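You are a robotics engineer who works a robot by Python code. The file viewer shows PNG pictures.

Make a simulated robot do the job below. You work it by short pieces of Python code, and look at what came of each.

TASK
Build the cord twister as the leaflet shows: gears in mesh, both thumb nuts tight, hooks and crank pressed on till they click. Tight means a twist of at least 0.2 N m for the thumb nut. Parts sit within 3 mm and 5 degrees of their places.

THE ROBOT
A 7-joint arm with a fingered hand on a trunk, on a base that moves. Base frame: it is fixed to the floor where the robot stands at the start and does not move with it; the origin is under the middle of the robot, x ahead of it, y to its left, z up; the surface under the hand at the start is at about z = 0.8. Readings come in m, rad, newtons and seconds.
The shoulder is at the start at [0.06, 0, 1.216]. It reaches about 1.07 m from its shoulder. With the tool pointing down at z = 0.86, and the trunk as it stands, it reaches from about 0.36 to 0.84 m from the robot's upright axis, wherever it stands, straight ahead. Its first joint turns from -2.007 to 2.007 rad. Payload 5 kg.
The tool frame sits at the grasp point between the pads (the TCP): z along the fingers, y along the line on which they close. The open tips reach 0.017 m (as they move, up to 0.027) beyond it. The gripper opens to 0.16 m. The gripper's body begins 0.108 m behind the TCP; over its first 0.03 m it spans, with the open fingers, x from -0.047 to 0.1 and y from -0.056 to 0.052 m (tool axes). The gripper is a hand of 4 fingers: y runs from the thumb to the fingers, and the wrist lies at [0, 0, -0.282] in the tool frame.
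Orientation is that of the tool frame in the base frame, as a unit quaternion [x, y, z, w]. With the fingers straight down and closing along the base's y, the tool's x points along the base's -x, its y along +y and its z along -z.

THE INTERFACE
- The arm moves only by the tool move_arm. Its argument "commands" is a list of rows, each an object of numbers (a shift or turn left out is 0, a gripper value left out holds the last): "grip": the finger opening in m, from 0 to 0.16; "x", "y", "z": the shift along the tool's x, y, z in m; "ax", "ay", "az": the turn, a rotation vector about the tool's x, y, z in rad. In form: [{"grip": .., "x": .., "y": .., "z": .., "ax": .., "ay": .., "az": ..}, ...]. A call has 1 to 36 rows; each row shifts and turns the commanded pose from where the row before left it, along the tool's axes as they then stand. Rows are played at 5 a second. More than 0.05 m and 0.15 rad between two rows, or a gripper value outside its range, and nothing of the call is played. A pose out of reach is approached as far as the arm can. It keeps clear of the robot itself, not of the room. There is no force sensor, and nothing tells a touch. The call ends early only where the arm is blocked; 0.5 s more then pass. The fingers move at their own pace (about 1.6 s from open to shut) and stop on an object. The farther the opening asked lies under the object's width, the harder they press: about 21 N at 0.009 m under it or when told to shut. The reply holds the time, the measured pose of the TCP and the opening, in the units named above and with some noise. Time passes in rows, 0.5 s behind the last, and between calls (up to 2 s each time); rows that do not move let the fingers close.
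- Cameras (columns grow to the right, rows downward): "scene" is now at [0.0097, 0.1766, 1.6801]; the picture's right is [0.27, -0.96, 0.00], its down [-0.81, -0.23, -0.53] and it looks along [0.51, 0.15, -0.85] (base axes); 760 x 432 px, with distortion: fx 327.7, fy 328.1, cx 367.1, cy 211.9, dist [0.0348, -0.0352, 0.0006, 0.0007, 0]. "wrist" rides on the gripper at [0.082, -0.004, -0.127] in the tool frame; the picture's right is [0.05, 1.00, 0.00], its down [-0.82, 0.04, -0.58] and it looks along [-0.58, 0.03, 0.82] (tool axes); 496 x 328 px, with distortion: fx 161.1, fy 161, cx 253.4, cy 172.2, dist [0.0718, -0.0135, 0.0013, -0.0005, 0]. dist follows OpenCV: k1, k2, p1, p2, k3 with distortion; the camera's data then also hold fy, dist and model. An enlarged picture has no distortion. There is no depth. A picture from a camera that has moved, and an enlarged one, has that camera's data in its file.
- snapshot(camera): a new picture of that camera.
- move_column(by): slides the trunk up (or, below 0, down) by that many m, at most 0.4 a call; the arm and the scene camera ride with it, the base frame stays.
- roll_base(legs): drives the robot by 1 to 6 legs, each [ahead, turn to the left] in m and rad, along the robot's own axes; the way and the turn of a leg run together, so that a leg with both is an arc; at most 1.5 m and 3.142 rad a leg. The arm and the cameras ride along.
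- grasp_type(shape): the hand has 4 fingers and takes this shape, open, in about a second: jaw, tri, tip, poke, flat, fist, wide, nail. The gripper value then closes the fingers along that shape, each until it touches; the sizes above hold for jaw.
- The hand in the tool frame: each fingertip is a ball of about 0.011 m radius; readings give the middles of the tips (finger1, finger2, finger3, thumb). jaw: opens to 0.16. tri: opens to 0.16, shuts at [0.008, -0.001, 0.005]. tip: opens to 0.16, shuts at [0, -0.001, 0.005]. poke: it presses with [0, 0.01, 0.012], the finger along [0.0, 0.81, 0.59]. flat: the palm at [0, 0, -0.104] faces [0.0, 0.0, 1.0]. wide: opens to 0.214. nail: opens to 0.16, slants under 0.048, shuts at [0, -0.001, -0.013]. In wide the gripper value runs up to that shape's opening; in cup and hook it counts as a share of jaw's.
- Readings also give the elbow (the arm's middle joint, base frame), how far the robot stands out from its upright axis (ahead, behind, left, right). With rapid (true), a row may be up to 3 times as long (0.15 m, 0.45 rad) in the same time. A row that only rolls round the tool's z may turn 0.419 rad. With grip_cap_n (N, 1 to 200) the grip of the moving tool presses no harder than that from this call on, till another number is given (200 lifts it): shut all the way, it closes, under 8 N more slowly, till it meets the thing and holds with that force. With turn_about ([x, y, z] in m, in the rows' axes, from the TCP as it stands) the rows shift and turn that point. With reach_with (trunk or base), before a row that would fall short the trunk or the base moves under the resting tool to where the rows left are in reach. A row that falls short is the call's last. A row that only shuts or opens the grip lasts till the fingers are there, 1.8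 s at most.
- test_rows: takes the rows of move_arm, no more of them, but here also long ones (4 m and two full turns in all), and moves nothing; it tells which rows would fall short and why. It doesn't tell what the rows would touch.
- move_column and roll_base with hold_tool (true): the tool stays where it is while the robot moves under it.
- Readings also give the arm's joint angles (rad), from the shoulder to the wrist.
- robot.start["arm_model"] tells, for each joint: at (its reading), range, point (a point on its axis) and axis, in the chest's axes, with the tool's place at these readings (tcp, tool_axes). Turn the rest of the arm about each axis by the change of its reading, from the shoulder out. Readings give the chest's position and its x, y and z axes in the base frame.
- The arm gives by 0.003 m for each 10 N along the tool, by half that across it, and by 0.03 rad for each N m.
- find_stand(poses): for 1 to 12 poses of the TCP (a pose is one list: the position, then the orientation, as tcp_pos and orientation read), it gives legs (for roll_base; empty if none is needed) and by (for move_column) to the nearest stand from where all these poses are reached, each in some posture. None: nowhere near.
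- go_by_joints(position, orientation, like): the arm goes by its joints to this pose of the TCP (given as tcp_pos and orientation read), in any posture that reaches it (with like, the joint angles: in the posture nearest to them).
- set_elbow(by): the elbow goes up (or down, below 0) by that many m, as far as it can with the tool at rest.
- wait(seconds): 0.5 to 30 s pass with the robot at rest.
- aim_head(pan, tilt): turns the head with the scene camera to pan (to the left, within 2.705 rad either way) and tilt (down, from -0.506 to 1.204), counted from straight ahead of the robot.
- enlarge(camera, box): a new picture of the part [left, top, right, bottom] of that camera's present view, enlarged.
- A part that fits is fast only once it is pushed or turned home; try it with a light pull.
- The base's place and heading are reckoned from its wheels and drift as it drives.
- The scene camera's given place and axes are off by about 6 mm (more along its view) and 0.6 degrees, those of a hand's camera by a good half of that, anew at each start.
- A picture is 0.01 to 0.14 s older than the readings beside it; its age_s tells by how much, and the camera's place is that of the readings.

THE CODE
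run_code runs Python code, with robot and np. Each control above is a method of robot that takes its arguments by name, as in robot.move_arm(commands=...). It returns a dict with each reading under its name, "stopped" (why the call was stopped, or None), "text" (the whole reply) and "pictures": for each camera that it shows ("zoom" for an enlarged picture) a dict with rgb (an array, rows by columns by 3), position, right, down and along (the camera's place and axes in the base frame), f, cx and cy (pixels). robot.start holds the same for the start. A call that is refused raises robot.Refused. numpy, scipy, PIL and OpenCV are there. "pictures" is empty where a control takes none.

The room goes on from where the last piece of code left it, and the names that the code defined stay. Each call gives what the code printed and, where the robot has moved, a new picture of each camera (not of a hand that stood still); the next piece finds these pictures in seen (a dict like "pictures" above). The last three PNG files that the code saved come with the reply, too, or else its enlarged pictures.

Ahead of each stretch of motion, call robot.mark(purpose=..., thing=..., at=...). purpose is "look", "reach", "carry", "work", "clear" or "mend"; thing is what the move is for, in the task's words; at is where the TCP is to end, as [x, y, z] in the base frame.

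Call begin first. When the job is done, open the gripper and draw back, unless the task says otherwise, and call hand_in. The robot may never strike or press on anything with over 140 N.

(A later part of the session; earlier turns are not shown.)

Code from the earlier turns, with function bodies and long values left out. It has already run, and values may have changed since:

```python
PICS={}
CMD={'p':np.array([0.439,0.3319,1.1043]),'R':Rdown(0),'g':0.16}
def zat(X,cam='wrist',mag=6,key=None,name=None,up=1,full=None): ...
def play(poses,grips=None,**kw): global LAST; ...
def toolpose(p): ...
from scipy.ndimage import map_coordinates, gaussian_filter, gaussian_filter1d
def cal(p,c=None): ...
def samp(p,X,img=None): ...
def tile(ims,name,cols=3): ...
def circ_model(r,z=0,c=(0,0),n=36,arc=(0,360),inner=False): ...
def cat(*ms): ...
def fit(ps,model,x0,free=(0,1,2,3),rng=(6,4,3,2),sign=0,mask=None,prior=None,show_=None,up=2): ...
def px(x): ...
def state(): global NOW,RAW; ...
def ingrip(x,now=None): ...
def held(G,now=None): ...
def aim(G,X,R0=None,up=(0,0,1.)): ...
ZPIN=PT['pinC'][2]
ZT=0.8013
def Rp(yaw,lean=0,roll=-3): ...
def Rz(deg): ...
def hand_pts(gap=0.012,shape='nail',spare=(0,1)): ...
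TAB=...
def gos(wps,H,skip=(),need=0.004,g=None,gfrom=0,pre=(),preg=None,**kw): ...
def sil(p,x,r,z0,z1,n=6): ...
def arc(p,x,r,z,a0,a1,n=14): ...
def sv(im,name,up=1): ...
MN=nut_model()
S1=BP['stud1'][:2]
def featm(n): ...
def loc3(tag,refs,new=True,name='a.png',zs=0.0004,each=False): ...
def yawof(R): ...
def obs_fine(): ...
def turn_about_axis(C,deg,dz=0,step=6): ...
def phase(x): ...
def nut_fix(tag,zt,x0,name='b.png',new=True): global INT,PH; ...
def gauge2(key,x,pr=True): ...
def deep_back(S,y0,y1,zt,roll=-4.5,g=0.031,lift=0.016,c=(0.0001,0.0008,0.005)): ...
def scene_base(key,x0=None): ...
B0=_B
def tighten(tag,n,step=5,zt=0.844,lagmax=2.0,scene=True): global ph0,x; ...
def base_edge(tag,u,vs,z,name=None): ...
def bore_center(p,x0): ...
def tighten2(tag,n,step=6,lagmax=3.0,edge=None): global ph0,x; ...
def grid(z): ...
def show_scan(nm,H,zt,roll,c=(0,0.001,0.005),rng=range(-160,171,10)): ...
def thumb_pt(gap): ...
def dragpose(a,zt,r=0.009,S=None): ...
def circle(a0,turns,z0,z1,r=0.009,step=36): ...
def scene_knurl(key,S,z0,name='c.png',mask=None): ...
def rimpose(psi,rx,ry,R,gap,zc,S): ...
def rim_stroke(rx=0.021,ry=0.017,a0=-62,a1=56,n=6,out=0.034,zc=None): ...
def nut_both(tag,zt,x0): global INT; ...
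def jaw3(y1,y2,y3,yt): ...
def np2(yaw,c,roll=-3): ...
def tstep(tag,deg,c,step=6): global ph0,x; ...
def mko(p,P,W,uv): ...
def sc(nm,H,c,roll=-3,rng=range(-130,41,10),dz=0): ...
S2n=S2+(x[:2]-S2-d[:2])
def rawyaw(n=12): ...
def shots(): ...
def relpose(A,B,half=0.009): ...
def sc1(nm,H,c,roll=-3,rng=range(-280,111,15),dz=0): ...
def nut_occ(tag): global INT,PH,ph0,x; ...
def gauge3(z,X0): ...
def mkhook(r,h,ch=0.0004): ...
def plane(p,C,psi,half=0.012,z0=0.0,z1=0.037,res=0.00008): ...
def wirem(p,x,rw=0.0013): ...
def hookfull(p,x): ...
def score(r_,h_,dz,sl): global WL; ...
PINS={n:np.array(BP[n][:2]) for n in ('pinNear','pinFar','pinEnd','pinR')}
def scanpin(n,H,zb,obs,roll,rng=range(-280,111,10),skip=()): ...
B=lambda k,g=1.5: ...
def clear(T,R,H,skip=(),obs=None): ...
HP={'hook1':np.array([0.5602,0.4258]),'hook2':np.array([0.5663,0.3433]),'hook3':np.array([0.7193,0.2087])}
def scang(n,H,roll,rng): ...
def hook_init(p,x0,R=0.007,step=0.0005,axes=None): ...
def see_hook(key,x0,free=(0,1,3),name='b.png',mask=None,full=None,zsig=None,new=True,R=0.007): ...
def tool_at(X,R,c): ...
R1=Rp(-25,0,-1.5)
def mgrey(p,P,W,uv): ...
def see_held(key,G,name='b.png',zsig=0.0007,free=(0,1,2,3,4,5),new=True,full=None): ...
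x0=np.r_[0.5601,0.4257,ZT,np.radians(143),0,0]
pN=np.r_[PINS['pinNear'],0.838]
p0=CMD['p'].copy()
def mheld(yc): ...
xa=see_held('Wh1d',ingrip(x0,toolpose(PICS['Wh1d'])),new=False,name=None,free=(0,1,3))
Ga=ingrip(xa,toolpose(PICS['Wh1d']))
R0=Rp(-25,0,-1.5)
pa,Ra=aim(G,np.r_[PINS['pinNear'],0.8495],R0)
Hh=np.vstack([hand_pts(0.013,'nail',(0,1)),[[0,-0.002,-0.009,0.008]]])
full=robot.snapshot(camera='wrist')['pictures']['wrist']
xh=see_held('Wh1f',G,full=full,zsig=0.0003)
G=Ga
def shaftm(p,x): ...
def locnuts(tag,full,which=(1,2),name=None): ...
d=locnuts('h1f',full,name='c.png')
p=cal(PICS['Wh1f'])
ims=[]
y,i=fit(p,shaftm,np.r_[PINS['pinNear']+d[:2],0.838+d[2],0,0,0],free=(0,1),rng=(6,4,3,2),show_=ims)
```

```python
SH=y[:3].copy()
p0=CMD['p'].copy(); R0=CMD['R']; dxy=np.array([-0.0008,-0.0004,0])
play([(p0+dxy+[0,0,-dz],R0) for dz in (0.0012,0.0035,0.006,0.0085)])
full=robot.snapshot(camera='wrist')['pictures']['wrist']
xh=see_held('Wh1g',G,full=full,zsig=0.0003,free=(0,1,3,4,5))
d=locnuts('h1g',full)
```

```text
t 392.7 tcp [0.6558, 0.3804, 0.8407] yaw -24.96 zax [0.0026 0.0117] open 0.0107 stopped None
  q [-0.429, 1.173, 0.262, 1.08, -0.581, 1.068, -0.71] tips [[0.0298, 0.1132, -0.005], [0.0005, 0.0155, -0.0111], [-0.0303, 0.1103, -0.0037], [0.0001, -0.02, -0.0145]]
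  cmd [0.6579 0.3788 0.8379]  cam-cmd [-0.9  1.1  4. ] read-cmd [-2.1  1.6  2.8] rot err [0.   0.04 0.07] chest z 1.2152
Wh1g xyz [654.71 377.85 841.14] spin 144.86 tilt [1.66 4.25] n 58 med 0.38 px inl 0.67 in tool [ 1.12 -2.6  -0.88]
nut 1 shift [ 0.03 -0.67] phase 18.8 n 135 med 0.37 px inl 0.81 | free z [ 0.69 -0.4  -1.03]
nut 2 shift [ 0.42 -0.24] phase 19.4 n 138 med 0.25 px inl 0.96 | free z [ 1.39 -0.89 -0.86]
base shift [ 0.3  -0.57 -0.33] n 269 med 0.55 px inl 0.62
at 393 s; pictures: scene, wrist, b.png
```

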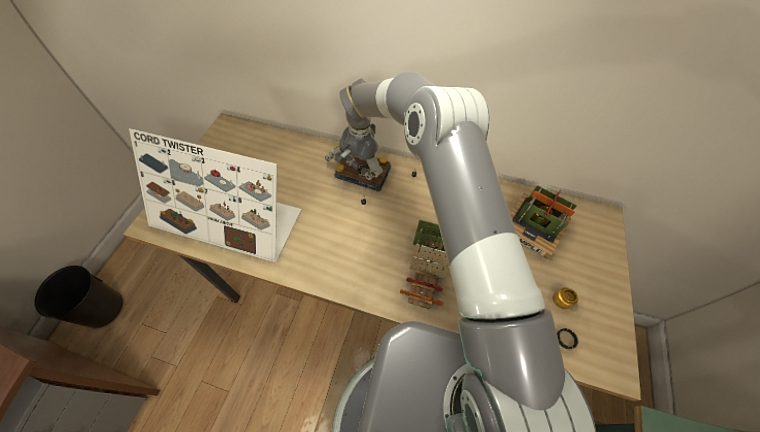

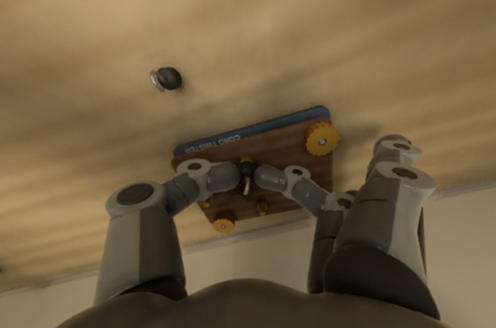

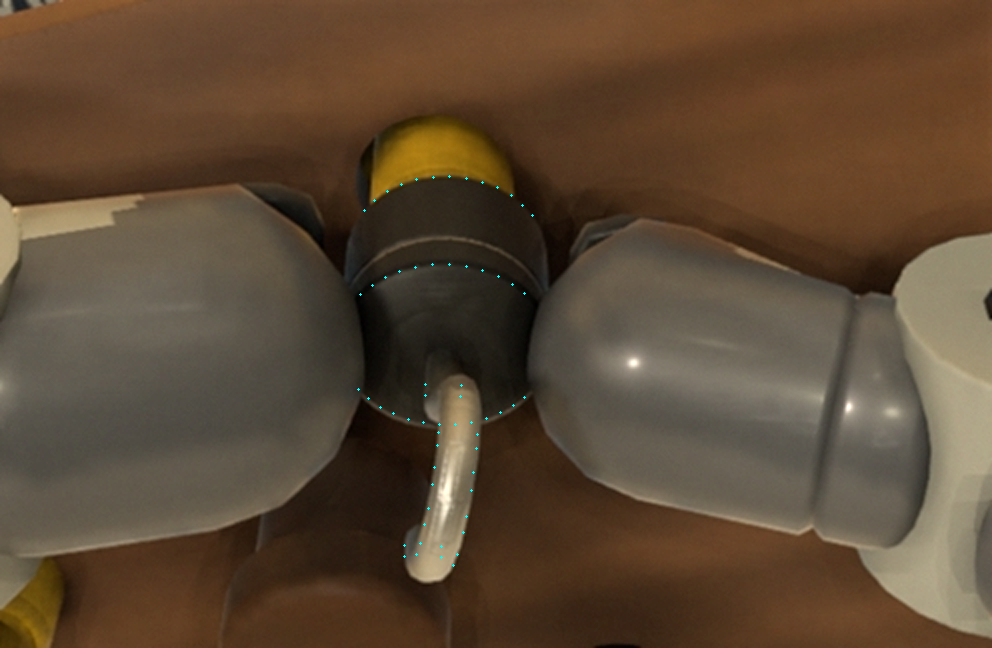

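```python
p0=CMD['p'].copy(); R0=CMD['R']; off=CMD['p']-NOW[0]
Rw=Rp(-36,0,-1.5)
pw=np.r_[SH[:2]+[0.0003,-0.0003],0.8555]-Rw@np.array([0,-0.0012,-0.001])+off
pd=p0+[0,0,-0.002]
play([(pd,R0),(pd,R0),(pd+[0,0,0.006],Rp(-27,0,-1.0)),((pd+pw)/2+[0,0,0.005],Rp(-32,0,-1.5)),(pw,Rw)],[None,0.024,0.024,0.024,0.024])
full=robot.snapshot(camera='wrist')['pictures']['wrist']
d=locnuts('h1h',full)
def see_on(key,n,d,psi,full,z0=0.840,name='b.png'):
    """hook standing on its shaft: height from its offset to the shaft's axis"""
    z=zat(np.r_[PINS[n],0.849],key=key,mag=6,full=full); p=cal(z); t,R=z['tool']; C=PINS[n]+d[:2]; best=None; mk=mheld((R.T@(np.r_[C,0.845]-t))[1])
    for dz in (-0.002,-0.001,0,0.001,0.002,0.003):
        y=np.r_[C,z0+dz+d[2],np.radians(psi),0,0]; y,i=fit(p,hookfull,y,free=(0,1,3),rng=(5,3,2),mask=mk); s_=float(i.split()[-1])*int(i.split()[1])
        if best is None or s_>best[0]: best=(s_,y)
    y=best[1]; ims=[]; y,i=fit(p,hookfull,y,free=(0,1,3),rng=(2,),mask=mk,show_=ims)
    o=np.array(p['position']); v=y[:3]-o; e=v[:2]/np.hypot(*v[:2]); k=((C-o[:2])@e)/(v[:2]@e); X=o+v*k
    print(key,px(y),i,'| bottom above shoulder %.2f mm, sideways %.2f'%((X[2]-d[2]-0.838)*1000,np.cross(e,X[:2]-C)*1000),'in tool',(R.T@(X-t)*1000).round(2))
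    if name: tile([np.clip(ims[0]*1.4,0,255).astype(np.uint8)],name,1)
    y[:3]=X; return y
xh=see_on('Wh1h','pinNear',d,144,full)
```

```text
t 394.9 tcp [0.6538, 0.3779, 0.855] yaw -35.75 zax [0.0125 0.0191] open 0.0238 stopped None
  q [-0.44, 1.127, 0.23, 1.126, -0.534, 1.044, -0.529] tips [[0.0307, 0.1235, -0.0149], [0.0006, 0.0229, -0.0113], [-0.0294, 0.1249, -0.0153], [0.0008, -0.0251, -0.0141]]
  cmd [0.656  0.3769 0.8522]  cam-cmd [-1.8  0.2  2.3] read-cmd [-2.2  1.   2.8] rot err [-0.14  0.22  0.06] chest z 1.2152
nut 1 shift [-0.21 -0.98] phase 18.8 n 137 med 0.37 px inl 0.98 | free z [ 0.19 -0.86 -0.8 ]
nut 2 shift [ 0.28 -0.69] phase 19.5 n 136 med 0.21 px inl 0.97 | free z [ 0.99 -1.23 -0.72]
base shift [-0.06 -0.94 -0.23] n 272 med 0.45 px inl 0.62
Wh1h xyz [654.94 376.84 839.77] spin 145.62 tilt [0. 0.] n 51 med 0.27 px inl 0.84 | bottom above shoulder 2.99 mm, sideways 0.70 in tool [ 0.04 -0.56 13.19]
at 395 s; pictures: scene, wrist, b.png
```

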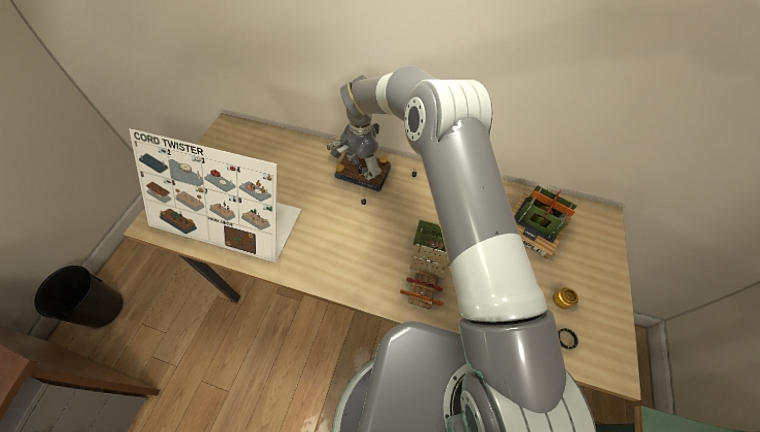

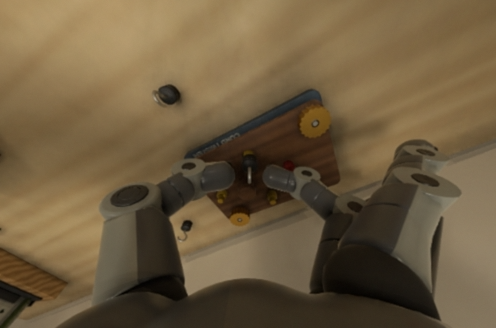

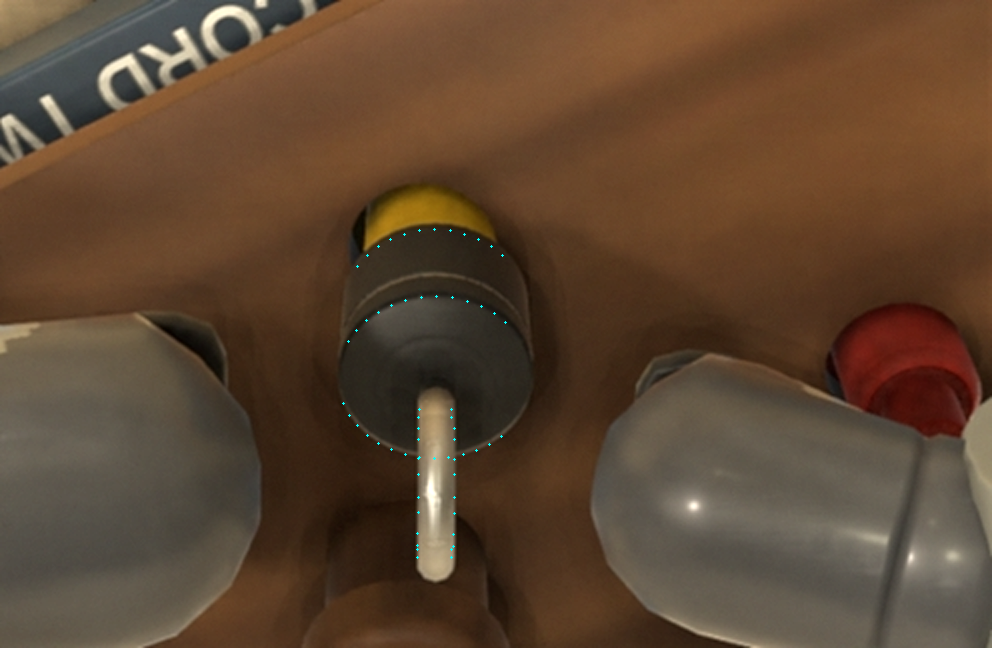

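```python
robot.mark(purpose='work',thing='hook',at=[float(v) for v in np.r_[PINS['pinNear'],0.8505]])
Rw=CMD['R']; pw=CMD['p']+Rw@np.array([0,0.0005,0])+[0,0,0.0007]
play([(pw,Rw)]*3,[0.0]*3,grip_cap_n=8)
full=robot.snapshot(camera='wrist')['pictures']['wrist']; z=zat(np.r_[PINS['pinNear'],0.849],key='Wh1i',full=full); sv(np.clip(z['rgb']*1.4,0,255).astype(np.uint8),'a.png',2)
play([(pw+[0,0,-dz],Rw) for dz in (0.003,0.006,0.009,0.012)])
full=robot.snapshot(camera='wrist')['pictures']['wrist']; d=locnuts('h1j',full); xh=see_on('Wh1j','pinNear',d,144,full)
```

```text
t 396.8 tcp [0.654, 0.3773, 0.8561] yaw -35.89 zax [0.0138 0.0166] open 0.0002 stopped None
  q [-0.438, 1.127, 0.23, 1.124, -0.534, 1.047, -0.531] tips [[0.0299, 0.1129, -0.0054], [0.0004, 0.0073, -0.0118], [-0.0307, 0.1144, -0.0063], [-0.0006, -0.0127, -0.0134]]
  cmd [0.6563 0.3773 0.8529]  cam-cmd [-1.9  1.8  1.7] read-cmd [-2.3 -0.   3.2] rot err [-0.12  0.17  0.18] chest z 1.2152
t 398.1 tcp [0.6542, 0.3786, 0.8494] yaw -35.75 zax [0.0156 0.0223] open 0.0002 stopped None
  q [-0.44, 1.141, 0.23, 1.117, -0.532, 1.031, -0.527] tips [[0.03, 0.0947, 0.0043], [-0.0009, 0.0079, -0.0128], [-0.0305, 0.0968, 0.0036], [0.0003, -0.0137, -0.0151]]
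  cmd [0.6563 0.3773 0.8409]  cam-cmd [-0.4  1.2  7.3] read-cmd [-2.1  1.3  8.5] rot err [0.08 0.01 0.18] chest z 1.2152
nut 1 shift [-1.36 -1.17] phase 19.8 n 128 med 0.35 px inl 0.54 | free z [-0.21 -0.81 -2.17]
nut 2 shift [-1.45  0.25] phase 19.4 n 138 med 0.51 px inl 0.87 | free z [ 0.43 -1.23 -1.86]
base shift [-0.39 -0.72 -1.18] n 242 med 0.49 px inl 0.64
Wh1j xyz [653.51 376.45 836.82] spin 145.58 tilt [0. 0.] n 48 med 0.44 px inl 0.60 | bottom above shoulder 0.02 mm, sideways -0.42 in tool [ 0.54 -2.8   9.53]
at 398 s; pictures: scene, wrist, a.png, b.png
```

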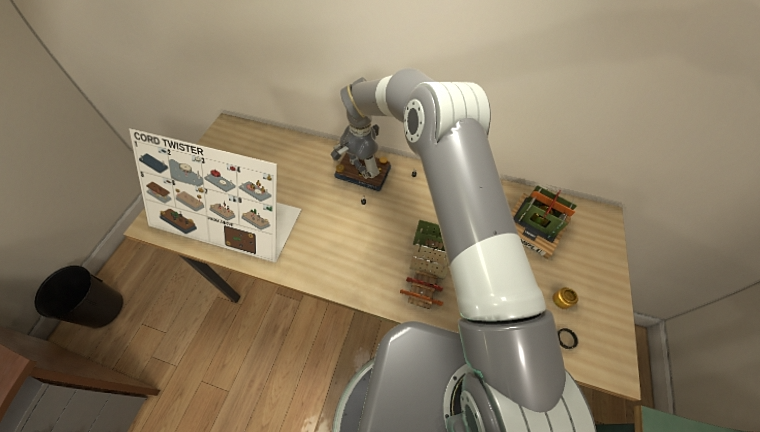

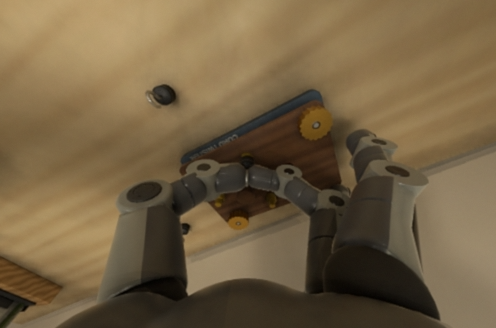

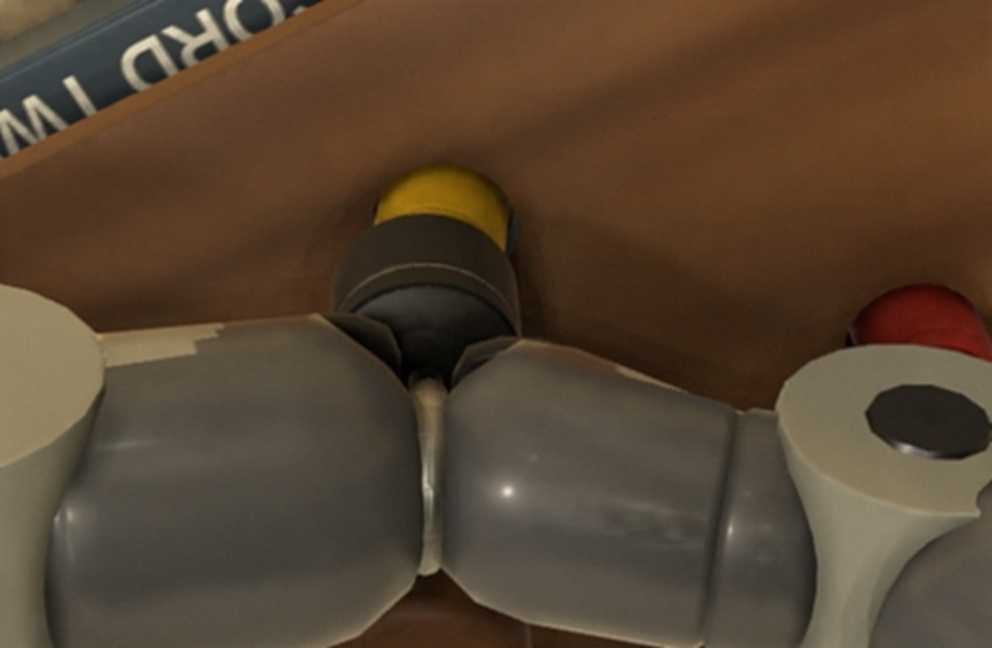

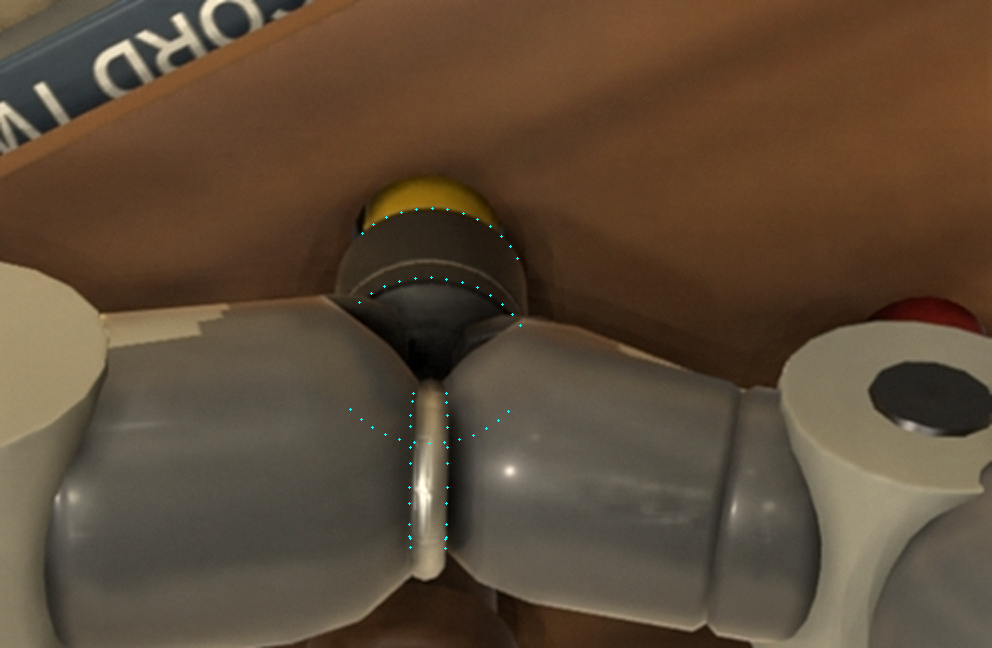

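```python
p0=CMD['p'].copy(); 
play([(np.r_[p0[:2],z_],Rw) for z_ in (p0[2]-0.003,p0[2]-0.003,0.845,0.8495,0.8522)],grip_cap_n=5)
full=robot.snapshot(camera='wrist')['pictures']['wrist']; d=locnuts('h1k',full); xh=see_on('Wh1k','pinNear',d,144,full)
z=zat(np.r_[PINS['pinNear'],0.845],cam='scene',key='Sh1k',name='c.png',up=1.5)
```

```text
t 400.3 tcp [0.6535, 0.3778, 0.8553] yaw -35.75 zax [0.0125 0.0191] open 0.0002 stopped None
  q [-0.44, 1.127, 0.229, 1.127, -0.532, 1.044, -0.531] tips [[0.0294, 0.1092, -0.0037], [0.0003, 0.0075, -0.0121], [-0.0297, 0.1095, -0.0034], [-0.0004, -0.014, -0.0128]]
  cmd [0.6563 0.3773 0.8522]  cam-cmd [-1.9  0.6  2. ] read-cmd [-2.8  0.5  3.1] rot err [-0.14  0.26  0.13] chest z 1.2152
nut 1 shift [ 0.08 -0.72] phase 18.8 n 137 med 0.31 px inl 0.99 | free z [ 0.44 -0.62 -0.7 ]
nut 2 shift [ 0.56 -0.54] phase 19.5 n 136 med 0.16 px inl 0.96 | free z [ 1.1  -0.96 -0.55]
base shift [ 0.17 -0.7  -0.1 ] n 275 med 0.47 px inl 0.65
Wh1k xyz [653.87 376.25 838.9 ] spin 134.10 tilt [0. 0.] n 50 med 0.44 px inl 0.70 | bottom above shoulder 0.95 mm, sideways -0.71 in tool [-0.26 -2.02 15.09]
at 400 s; pictures: scene, wrist, b.png, c.png
```

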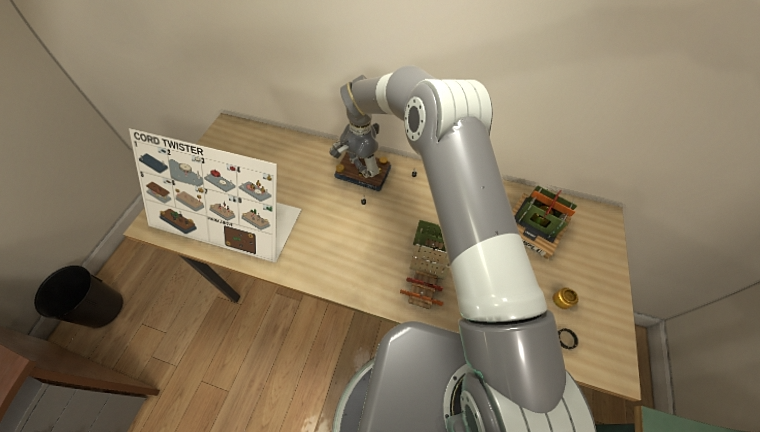

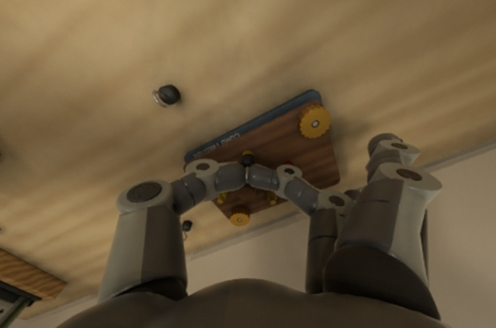

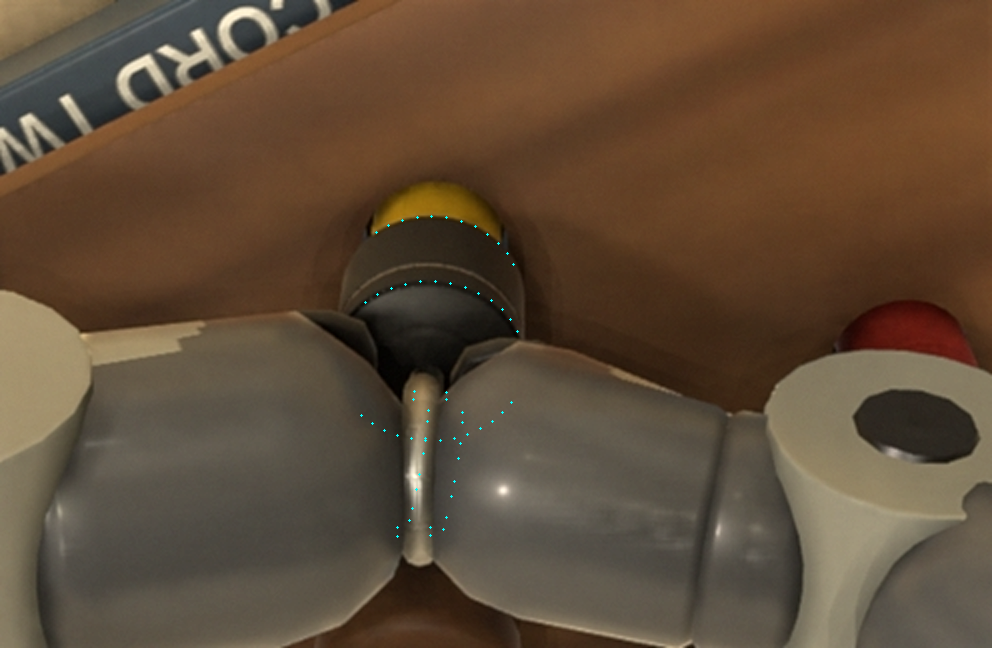

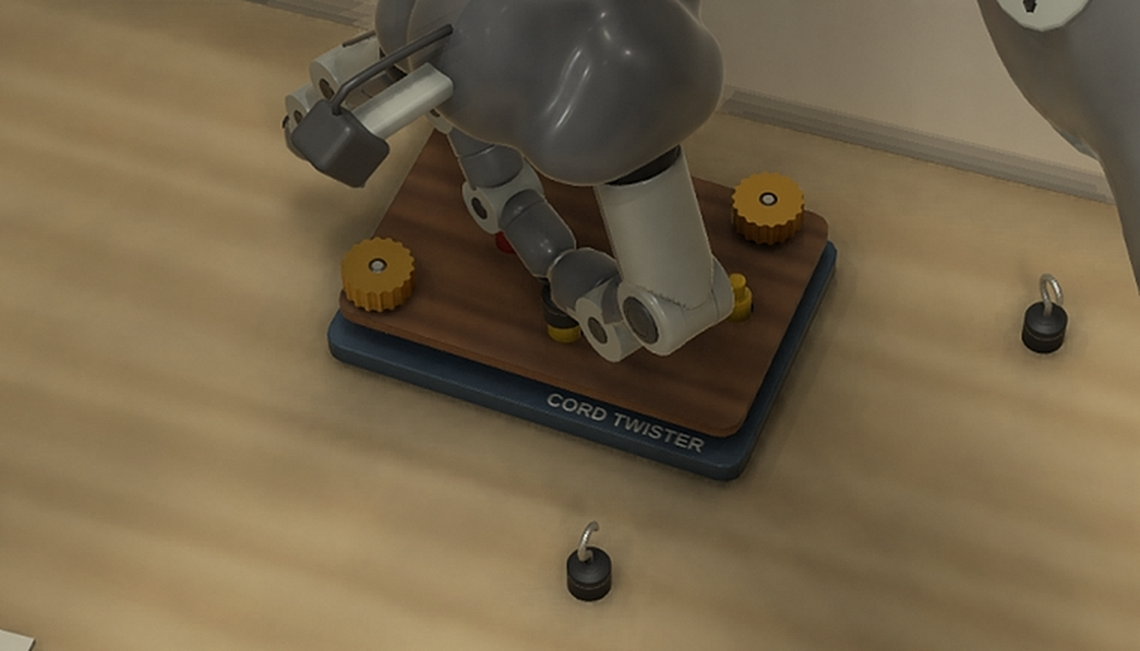

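```python
play([(CMD['p']+[0,0,0.0025],Rw)])
full=robot.snapshot(camera='wrist')['pictures']['wrist']; d=locnuts('h1l',full); xh=see_on('Wh1l','pinNear',d,144,full)
```

```text
t 400.8 tcp [0.6534, 0.3774, 0.8586] yaw -35.75 zax [0.0125 0.0191] open 0.0002 stopped None
  q [-0.44, 1.121, 0.23, 1.131, -0.532, 1.045, -0.531] tips [[0.0294, 0.1092, -0.0037], [0.0009, 0.0095, -0.0114], [-0.0297, 0.1095, -0.0034], [-0.0004, -0.014, -0.0128]]
  cmd [0.6563 0.3773 0.8547]  cam-cmd [-2.6  1.1  2.5] read-cmd [-2.9  0.1  3.9] rot err [-0.18  0.16  0.13] chest z 1.2152
nut 1 shift [ 0.28 -0.65] phase 18.8 n 137 med 0.21 px inl 0.99 | free z [ 0.53 -0.57 -0.51]
nut 2 shift [ 0.94 -0.71] phase 19.5 n 138 med 0.08 px inl 0.97 | free z [ 1.07 -0.81 -0.14]
base shift [ 0.23 -0.66  0.16] n 275 med 0.52 px inl 0.61
Wh1l xyz [653.56 376.61 840.16] spin 143.93 tilt [0. 0.] n 46 med 0.38 px inl 0.67 | bottom above shoulder 1.11 mm, sideways -0.65 in tool [-0.5  -1.81 17.64]
at 401 s; pictures: scene, wrist, b.png
```

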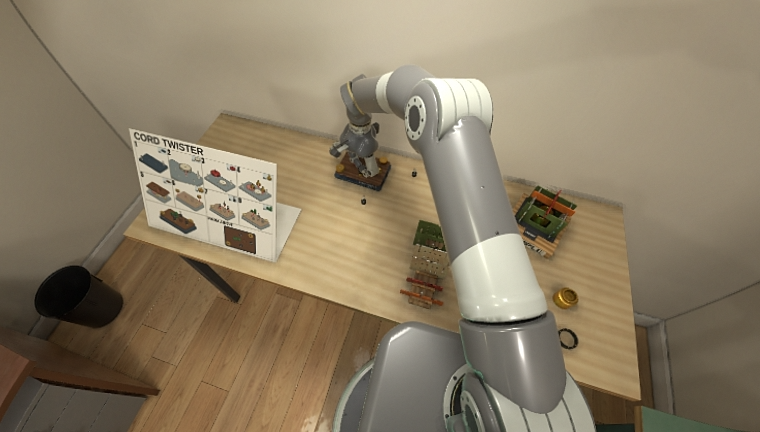

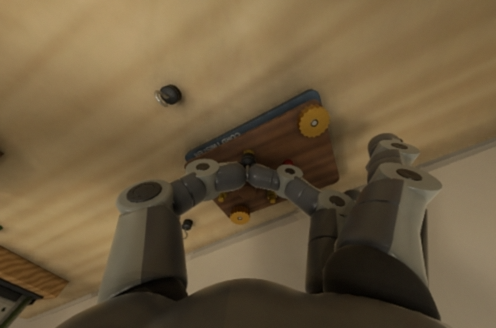

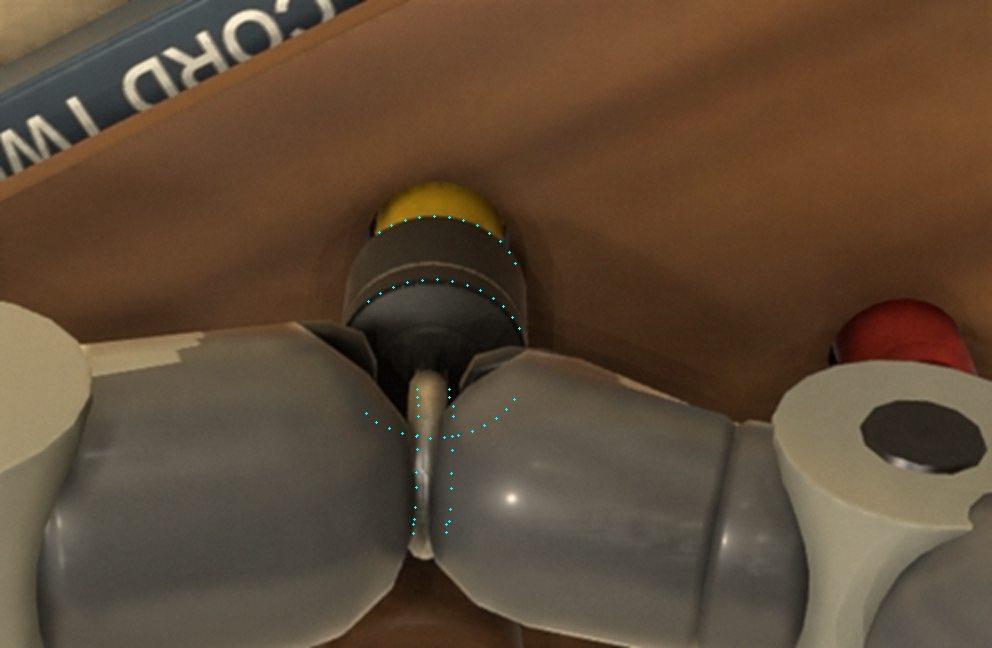

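```python
del TAB['hook1']
TAB['hookNear']=np.r_[PINS['pinNear'],0.0082,0.8718]
scang('hook2',hand_pts(0.027,'nail',(0,1)),-1.5,range(-25,56,5))
for dz,rl in ((0.003,-1.5),(0.003,-3)):
    scanpin('pinEnd',hand_pts(0.025,'nail',(0,1)),-0.001+dz,{k:v for k,v in obs_fine().items() if k!='hook2'},rl,rng=range(25,101,5))
print('press'); scanpin('pinEnd',hand_pts(0.005,'nail',(0,1)),0.0095,{k:v for k,v in obs_fine().items() if k!='hook2'},-1.5,rng=range(25,101,5))
scanpin('pinEnd',hand_pts(0.005,'nail',(0,1,2)),0.0095,{k:v for k,v in obs_fine().items() if k!='hook2'},-1.5,rng=range(25,101,5))
print('open high'); scanpin('pinEnd',hand_pts(0.025,'nail',(0,1)),0.015,{k:v for k,v in obs_fine().items() if k!='hook2'},-1.5,rng=range(25,101,5))
```

```text
hook2 -25:-11(plate) -20:-9(plate) -15:-1(plate) -10:9 -5:19 0:28 5:37 10:33 15:29 20:24 25:20 30:16 35:13 40:9 45:5(plate) 50:1(plate) 55:-2(plate)
pinEnd 25:-9(hookNea) 30:-8(hookNea) 35:-5(hookNea) 40:-1(hookNea) 45:4 50:3 55:2(stud2) 60:-0(stud2) 65:-1(stud2) 70:-2(stud2) 75:-2(stud2) 80:-3(stud2) 85:-3(stud2) 90:-3(stud2) 95:-3(stud2) 100:-3(stud2)
pinEnd 25:-8(hookNea) 30:-7(hookNea) 35:-4(hookNea) 40:-0(hookNea) 45:4 50:3(stud2) 55:1(stud2) 60:-1(stud2) 65:-2(stud2) 70:-3(stud2) 75:-3(stud2) 80:-4(stud2) 85:-4(stud2) 90:-4(stud2) 95:-4(stud2) 100:-3(stud2)
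press
pinEnd 25:-0(stud1) 30:-0(stud1) 35:3 40:6 45:8 50:11 55:10 60:9 65:8 70:8 75:7 80:7 85:7 90:7 95:7 100:7
pinEnd 25:-0(stud1) 30:-0(stud1) 35:3 40:6 45:8 50:11 55:10 60:9 65:8 70:8 75:7 80:7 85:7 90:7 95:7 100:7
open high
pinEnd 25:-3(hookNea) 30:-2(hookNea) 35:-0(hookNea) 40:3(hookNea) 45:6 50:10 55:12 60:11 65:11 70:10 75:10 80:10 85:10 90:10 95:10 100:10
at 401 s; pictures: none, as the robot has not moved
```

```python
p0=CMD['p'].copy(); robot.mark(purpose='clear',thing='hook',at=[float(v) for v in p0+[0,0,0.024]])
play([(p0,Rw)],[0.027],grip_cap_n=200)
R1=Rp(-5,0,-1.5); pg=tool_at(np.r_[HP['hook2'],ZT],R1,(0,-0.0012,0.014))
robot.mark(purpose='reach',thing='hook',at=[float(v) for v in np.r_[HP['hook2'],ZT]])
H27=hand_pts(0.027,'nail',(0,))
gos([(p0+[-0.004,0.002,0.03],Rw),(np.r_[pg[:2]+[0.004,0.002],0.868],Rp(-10,0,-1.5)),(pg,R1)],H27,skip=('hook2',),need=0.002,blend=0.02)
xh=see_hook('Wh2a',np.r_[HP['hook2'],ZT,np.radians(171),0,0],R=0.003)
```

```text
t 403.3 tcp [0.6533, 0.3776, 0.8586] yaw -35.75 zax [0.0125 0.0191] open 0.0276 stopped None
  q [-0.44, 1.122, 0.229, 1.127, -0.532, 1.047, -0.531] tips [[0.0309, 0.1186, -0.0094], [0.0003, 0.0239, -0.0115], [-0.0294, 0.1225, -0.0123], [-0.0009, -0.027, -0.0144]]
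  cmd [0.6563 0.3773 0.8547]  cam-cmd [-2.7  1.3  2.4] read-cmd [-3.   0.3  3.9] rot err [-0.19  0.17  0.13] chest z 1.2152
clearance 5.5 mm to hookNear at row 0 of 7
t 405.2 tcp [0.5649, 0.3451, 0.8161] yaw -5.05 zax [-0.0008  0.0281] open 0.0277 stopped None
  q [-0.363, 1.021, 0.319, 1.527, -0.613, 0.752, -0.806] tips [[0.0295, 0.1247, -0.0144], [0.0003, 0.0239, -0.0115], [-0.0294, 0.1225, -0.0123], [-0.0009, -0.027, -0.0144]]
  cmd [0.5684 0.3436 0.8131]  cam-cmd [-2.9  1.6  2. ] read-cmd [-3.5  1.5  3. ] rot err [-0.    0.15 -0.  ] chest z 1.2152
Wh2a xyz [566.32 343.71 801.3 ] spin 170.86 tilt [0. 0.] n 80 med 0.30 px inl 0.79 in tool [-0.28 -1.29 13.52]
at 405 s; pictures: scene, wrist, b.png
```

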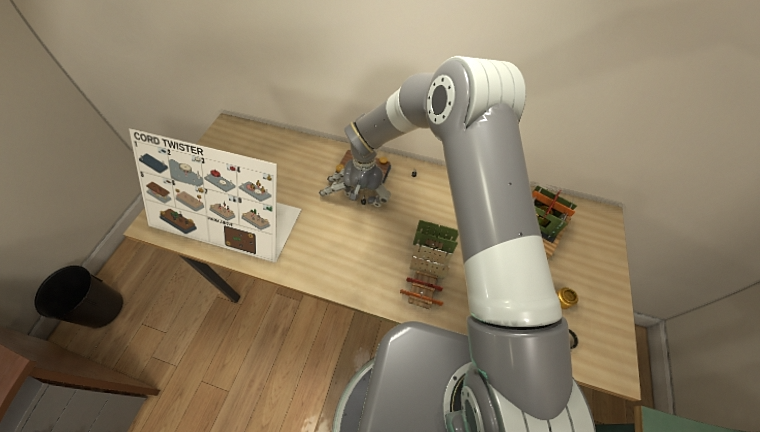

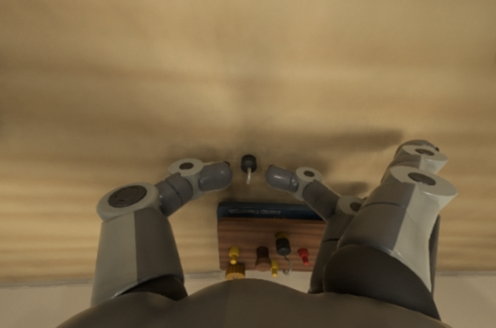

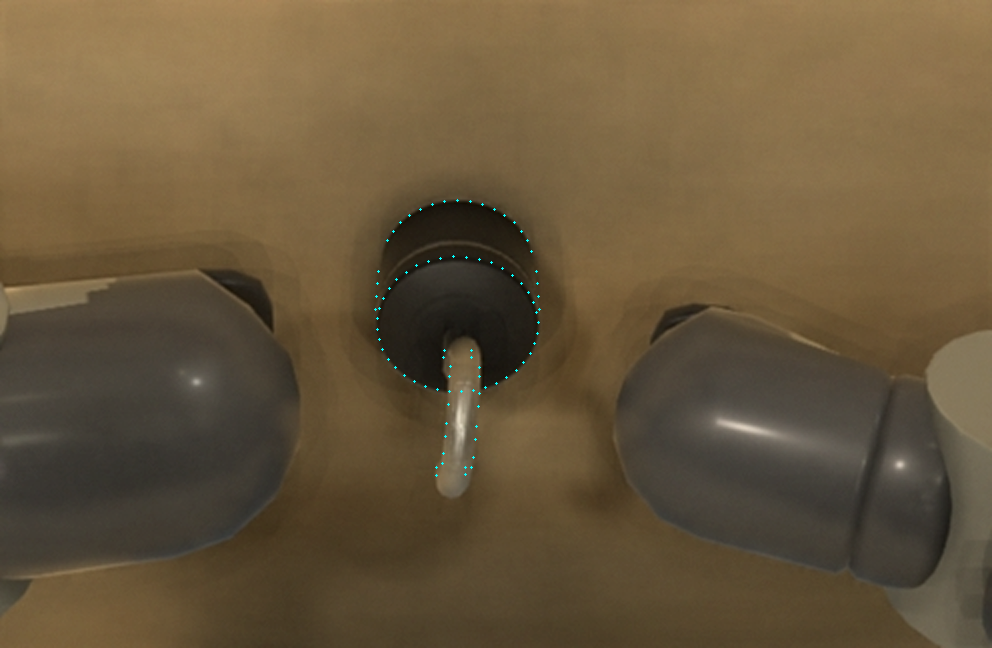

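```python
def pick_hook(tag,xh,R1):
    pg=tool_at(np.r_[xh[:2],ZT],R1,(-0.0002,-0.0016,-0.0013)); p0=CMD['p'].copy()
    ps=[(p0+(pg-p0)*f,R1) for f in (0.45,0.85,1.0,1.0)]
    play(ps+[(pg,R1)]*2,[0.027]*4+[0.0]*2,grip_cap_n=3)
    x0=xh.copy(); x0[:3]=NOW[0]+NOW[1]@np.array([0.0002,-0.0022,-0.001]); x0[2]=ZT
    y=see_held('W%s'%tag,ingrip(x0),free=(0,1,3)); return y
xh=pick_hook('h2b',xh,R1); G=ingrip(xh)
```

```text
t 407.7 tcp [0.5642, 0.3452, 0.802] yaw -5.05 zax [-0.0009  0.0261] open 0.012 stopped None
  q [-0.37, 1.051, 0.311, 1.513, -0.614, 0.731, -0.796] tips [[0.0301, 0.115, -0.0074], [0.0003, 0.0149, -0.0112], [-0.0306, 0.1126, -0.0046], [0.0001, -0.0207, -0.0142]]
  cmd [0.5685 0.3443 0.7983]  cam-cmd [-4.1  0.4  2.8] read-cmd [-4.3  0.9  3.7] rot err [ 0.08  0.2  -0.11] chest z 1.2152
Wh2b xyz [564.59 342.49 801.3 ] spin 171.52 tilt [-0.  0.] n 46 med 0.31 px inl 0.80 in tool [ 0.77 -2.3  -0.78]
at 408 s; pictures: scene, wrist, b.png
```

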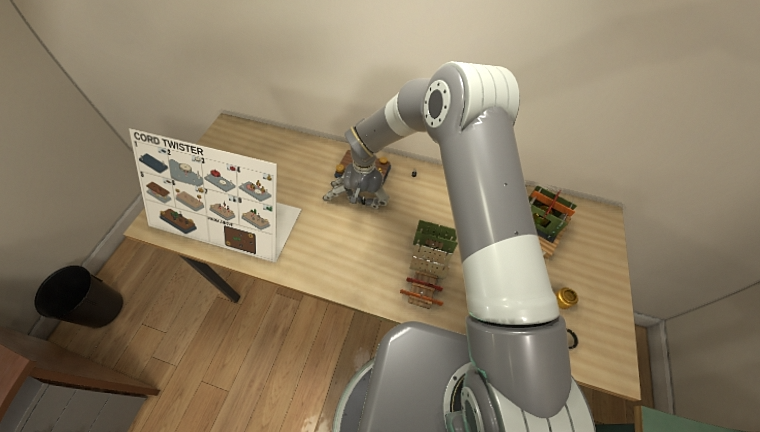

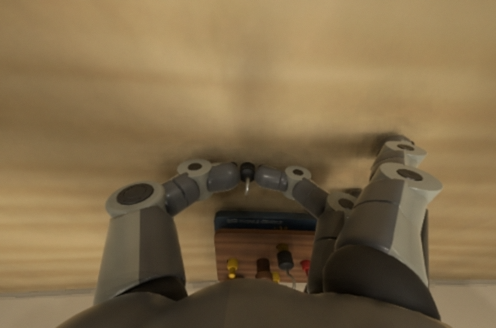

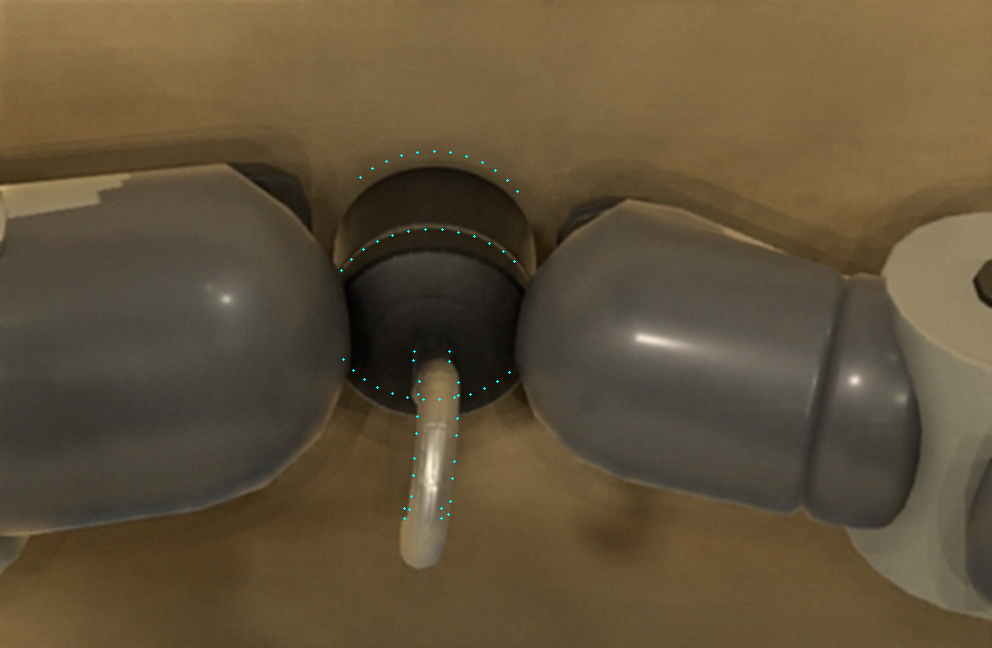

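```python
def hbody(p,x,r=0.00805,h=0.0112,ch=0.0004):
    return cat(arc(p,x,r-ch*0.5,h-ch*0.3,95,266,22),arc(p,x,r-ch*0.5,ch*0.3,-75,76,22),sil(p,x,r,0.002,h-0.002,4))
def see_held(key,G,name='b.png',zsig=0.0007,free=(0,1,2,3,4,5),new=True,full=None):
    x0=held(G) if new else held(G,toolpose(PICS[key])); z=zat(x0[:3]+[0,0,0.014],key=key,mag=6,full=full) if new else PICS[key]; p=cal(z); best=None; t,R=toolpose(z)
    pr=lambda v:[(v[2]-x0[2])/zsig*0.5,v[4]/0.1,v[5]/0.1]
    for dx in (-0.002,-0.001,0,0.001,0.002):
        for dy in (-0.001,0,0.001):
            y=x0.copy(); y[:2]+=(R@[dx,dy,0])[:2]; mk=mheld(G[0][1]+dy)
            y,i=fit(p,hookfull,y,free=(0,1),rng=(5,3),mask=mk); y,i=fit(p,hookfull,y,free=free,rng=(5,3,2),mask=mk,prior=pr); s_=float(i.split()[-1])*int(i.split()[1])
            if best is None or s_>best[0]: best=(s_,y)
    ims=[]; y,i=fit(p,hookfull,best[1],free=free,rng=(2,),mask=mheld(ingrip(best[1],(t,R))[0][1]),prior=pr,show_=ims)
    if name: tile([np.clip(ims[0]*1.6,0,255).astype(np.uint8)],name,1)
    print(key,px(y),i,'in tool',(ingrip(y,(t,R))[0]*1000).round(2)); return y
xh=see_held('Wh2b',G,free=(0,1,3),new=False,name='a.png'); G=ingrip(xh); del TAB['hook2']
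assert abs(G[0][0])<0.0015
robot.mark(purpose='carry',thing='hook',at=[float(v) for v in np.r_[PINS['pinEnd'],0.84]])
R0=Rz(53)@NOW[1]; off=CMD['p']-NOW[0]; Ra=Rz(53)@CMD['R']
pa=np.r_[PINS['pinEnd'],0.8495]-R0@G[0]+np.array([0.003,-0.0008,-0.0024]); print(off,pa)
p0=CMD['p'].copy()
gos([(p0+[0,0,0.026],R1,0.012),(p0+[0.012,-0.012,0.068],Rp(6,0,-1.5)),(pa+[-0.012,-0.008,0.022],Rp(44,0,-1.5)),(pa,Ra)],Hh,skip=('pinEnd',),need=0.002,blend=0.015)
full=robot.snapshot(camera='wrist')['pictures']['wrist']
xh=see_held('Wh2c',G,full=full,free=(0,1,3)); d=locnuts('h2c',full)
def see_shaft(key,n,d,name='c.png'):
    p=cal(PICS[key]); ims=[]; y,i=fit(p,shaftm,np.r_[PINS[n]+d[:2],0.838+d[2],0,0,0],free=(0,1),rng=(6,4,3,2),show_=ims); tile([np.clip(ims[0]*1.3,0,255).astype(np.uint8)],name,1)
    print('shaft',px(y),i,'rel. to nominal',((y[:2]-PINS[n]-d[:2])*1000).round(2)); return y
ys_=see_shaft('Wh2c','pinEnd',d); print('held',px(held(G)))
```

```text
Wh2b xyz [565.97 342.32 801.3 ] spin 170.86 tilt [-0. -0.] n 51 med 0.61 px inl 0.71 in tool [-0.63 -2.34 -0.78]
[ 0.0029 -0.0005 -0.0023] [0.6803 0.3201 0.8464]
clearance 8.5 mm to hookNear at row 9 of 10
t 410.4 tcp [0.6752, 0.3208, 0.8478] yaw 47.79 zax [-0.0244  0.0155] open 0.012 stopped None
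  q [-0.213, 1.187, 0.49, 1.119, -0.834, 1.134, -1.979] tips [[0.0303, 0.112, -0.0049], [0.0003, 0.0149, -0.0112], [-0.0297, 0.1115, -0.0038], [0.0001, -0.0207, -0.0142]]
  cmd [0.6803 0.3201 0.8464]  cam-cmd [-4.5 -0.   2.8] read-cmd [-5.1  0.7  1.4] rot err [-0.03  0.28 -0.15] chest z 1.2152
Wh2c xyz [678.89 319.36 848.59] spin -131.47 tilt [0.04 0.09] n 45 med 0.32 px inl 0.80 in tool [-0.58 -2.09 -0.77]
nut 1 shift [ -2.46 -18.46] phase 6.5 n 13 med 0.54 px inl 0.62 | free z [ -2.28 -17.73  -0.55]
2 need at least one array to concatenate
base shift [ -2.46 -18.39   0.  ] n 15 med 0.43 px inl 0.53
shaft xyz [681.3  304.54 838.  ] spin 0.00 tilt [0. 0.] n 2 med 0.46 px inl 1.00 rel. to nominal [4.29 3.13]
held xyz [679.11 319.23 848.59] spin -136.23 tilt [0.04 0.09]
at 410 s; pictures: scene, wrist, a.png, b.png, c.png
```

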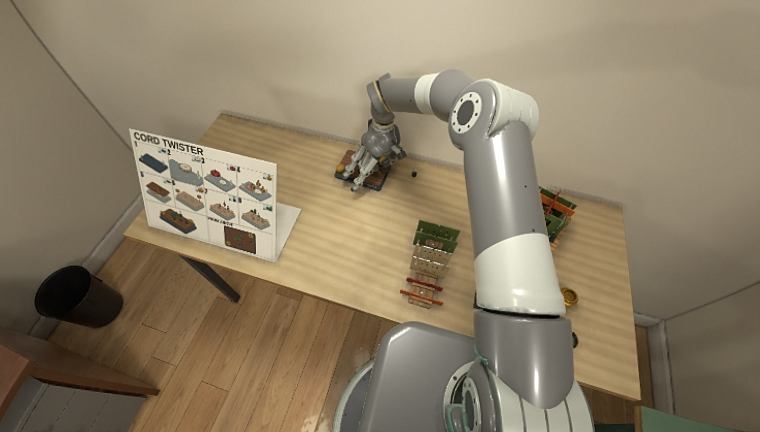

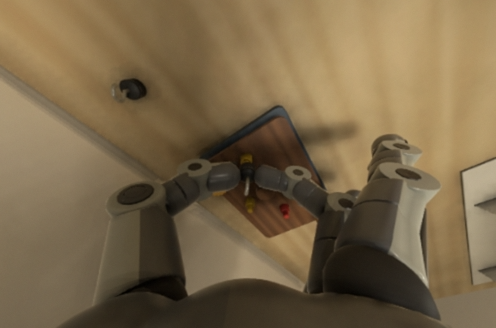

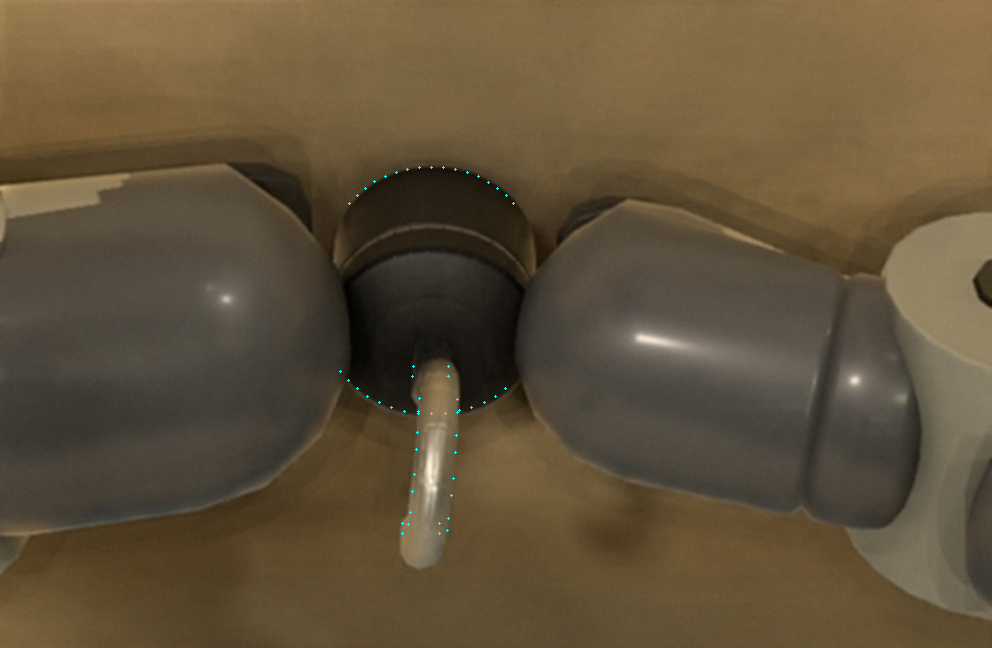

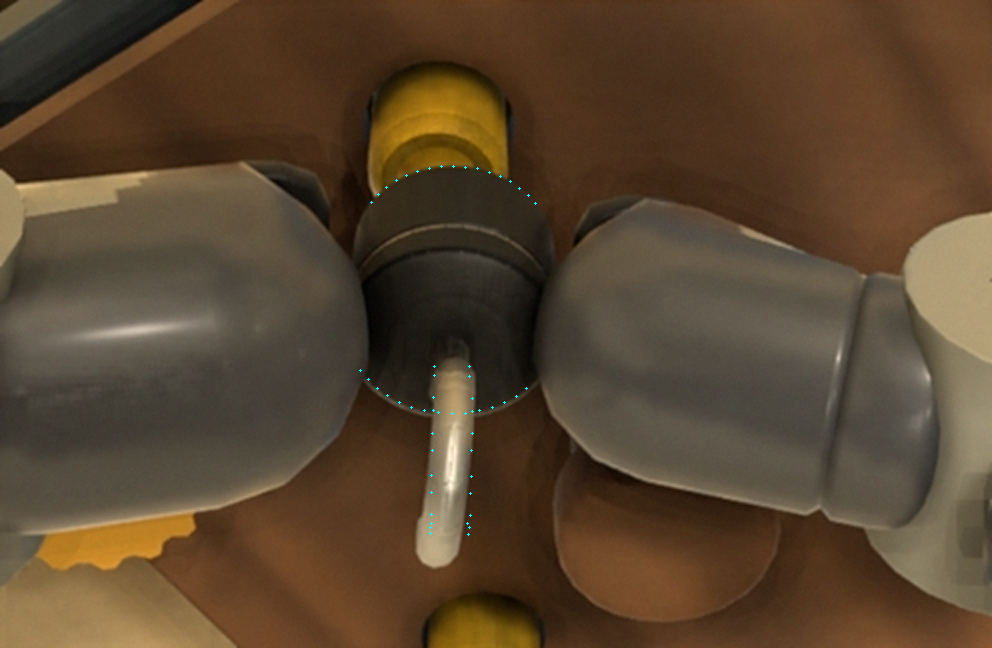

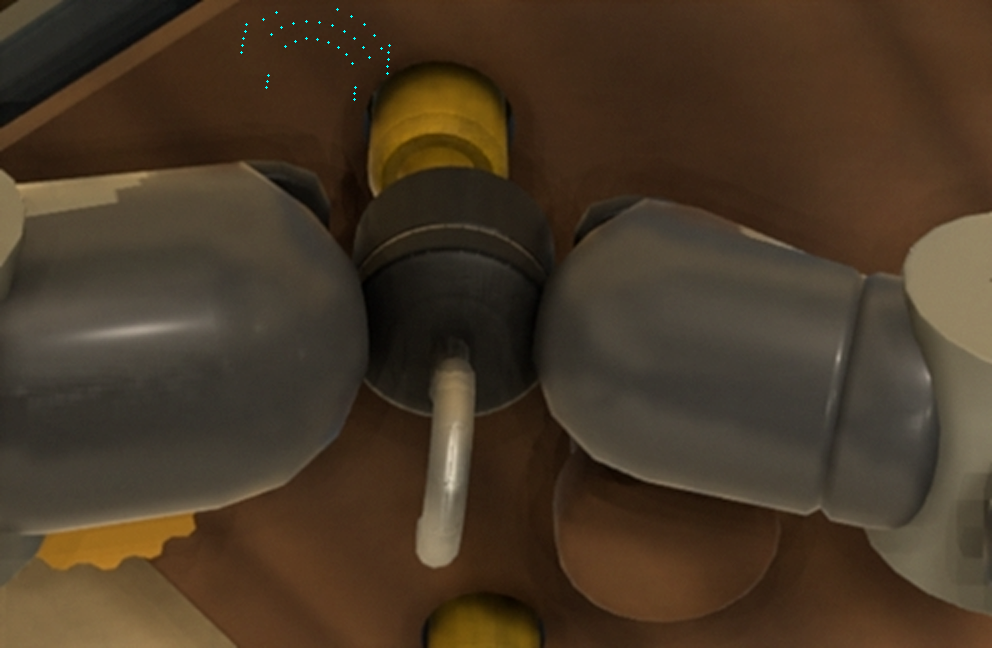

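```python
d=loc3('h2c',['pinFar','pinR'],each=True)
ys_=see_shaft('Wh2c','pinEnd',np.zeros(3)); ys2=see_shaft('Wh2c','pinEnd',d,name='b.png'); print('held',px(held(G)),px(xh))
```

```text
pinFar [-0.11 -1.71] n 24 med 0.29 px inl 0.92
   pinR [ 0.07 -2.23] n 22 med 0.53 px inl 0.59
base seen shifted by mm [ 0.92 -0.44 -1.46] n 45 med 0.31 px inl 0.84
shaft xyz [678.92 320.57 838.  ] spin 0.00 tilt [0. 0.] n 27 med 0.59 px inl 0.56 rel. to nominal [-0.55  0.78]
shaft xyz [680.74 319.45 836.54] spin 0.00 tilt [0. 0.] n 38 med 0.28 px inl 0.84 rel. to nominal [0.35 0.1 ]
held xyz [679.11 319.23 848.59] spin -136.23 tilt [0.04 0.09] xyz [678.89 319.36 848.59] spin -131.47 tilt [0.04 0.09]
at 410 s; pictures: a.png, c.png, b.png
```

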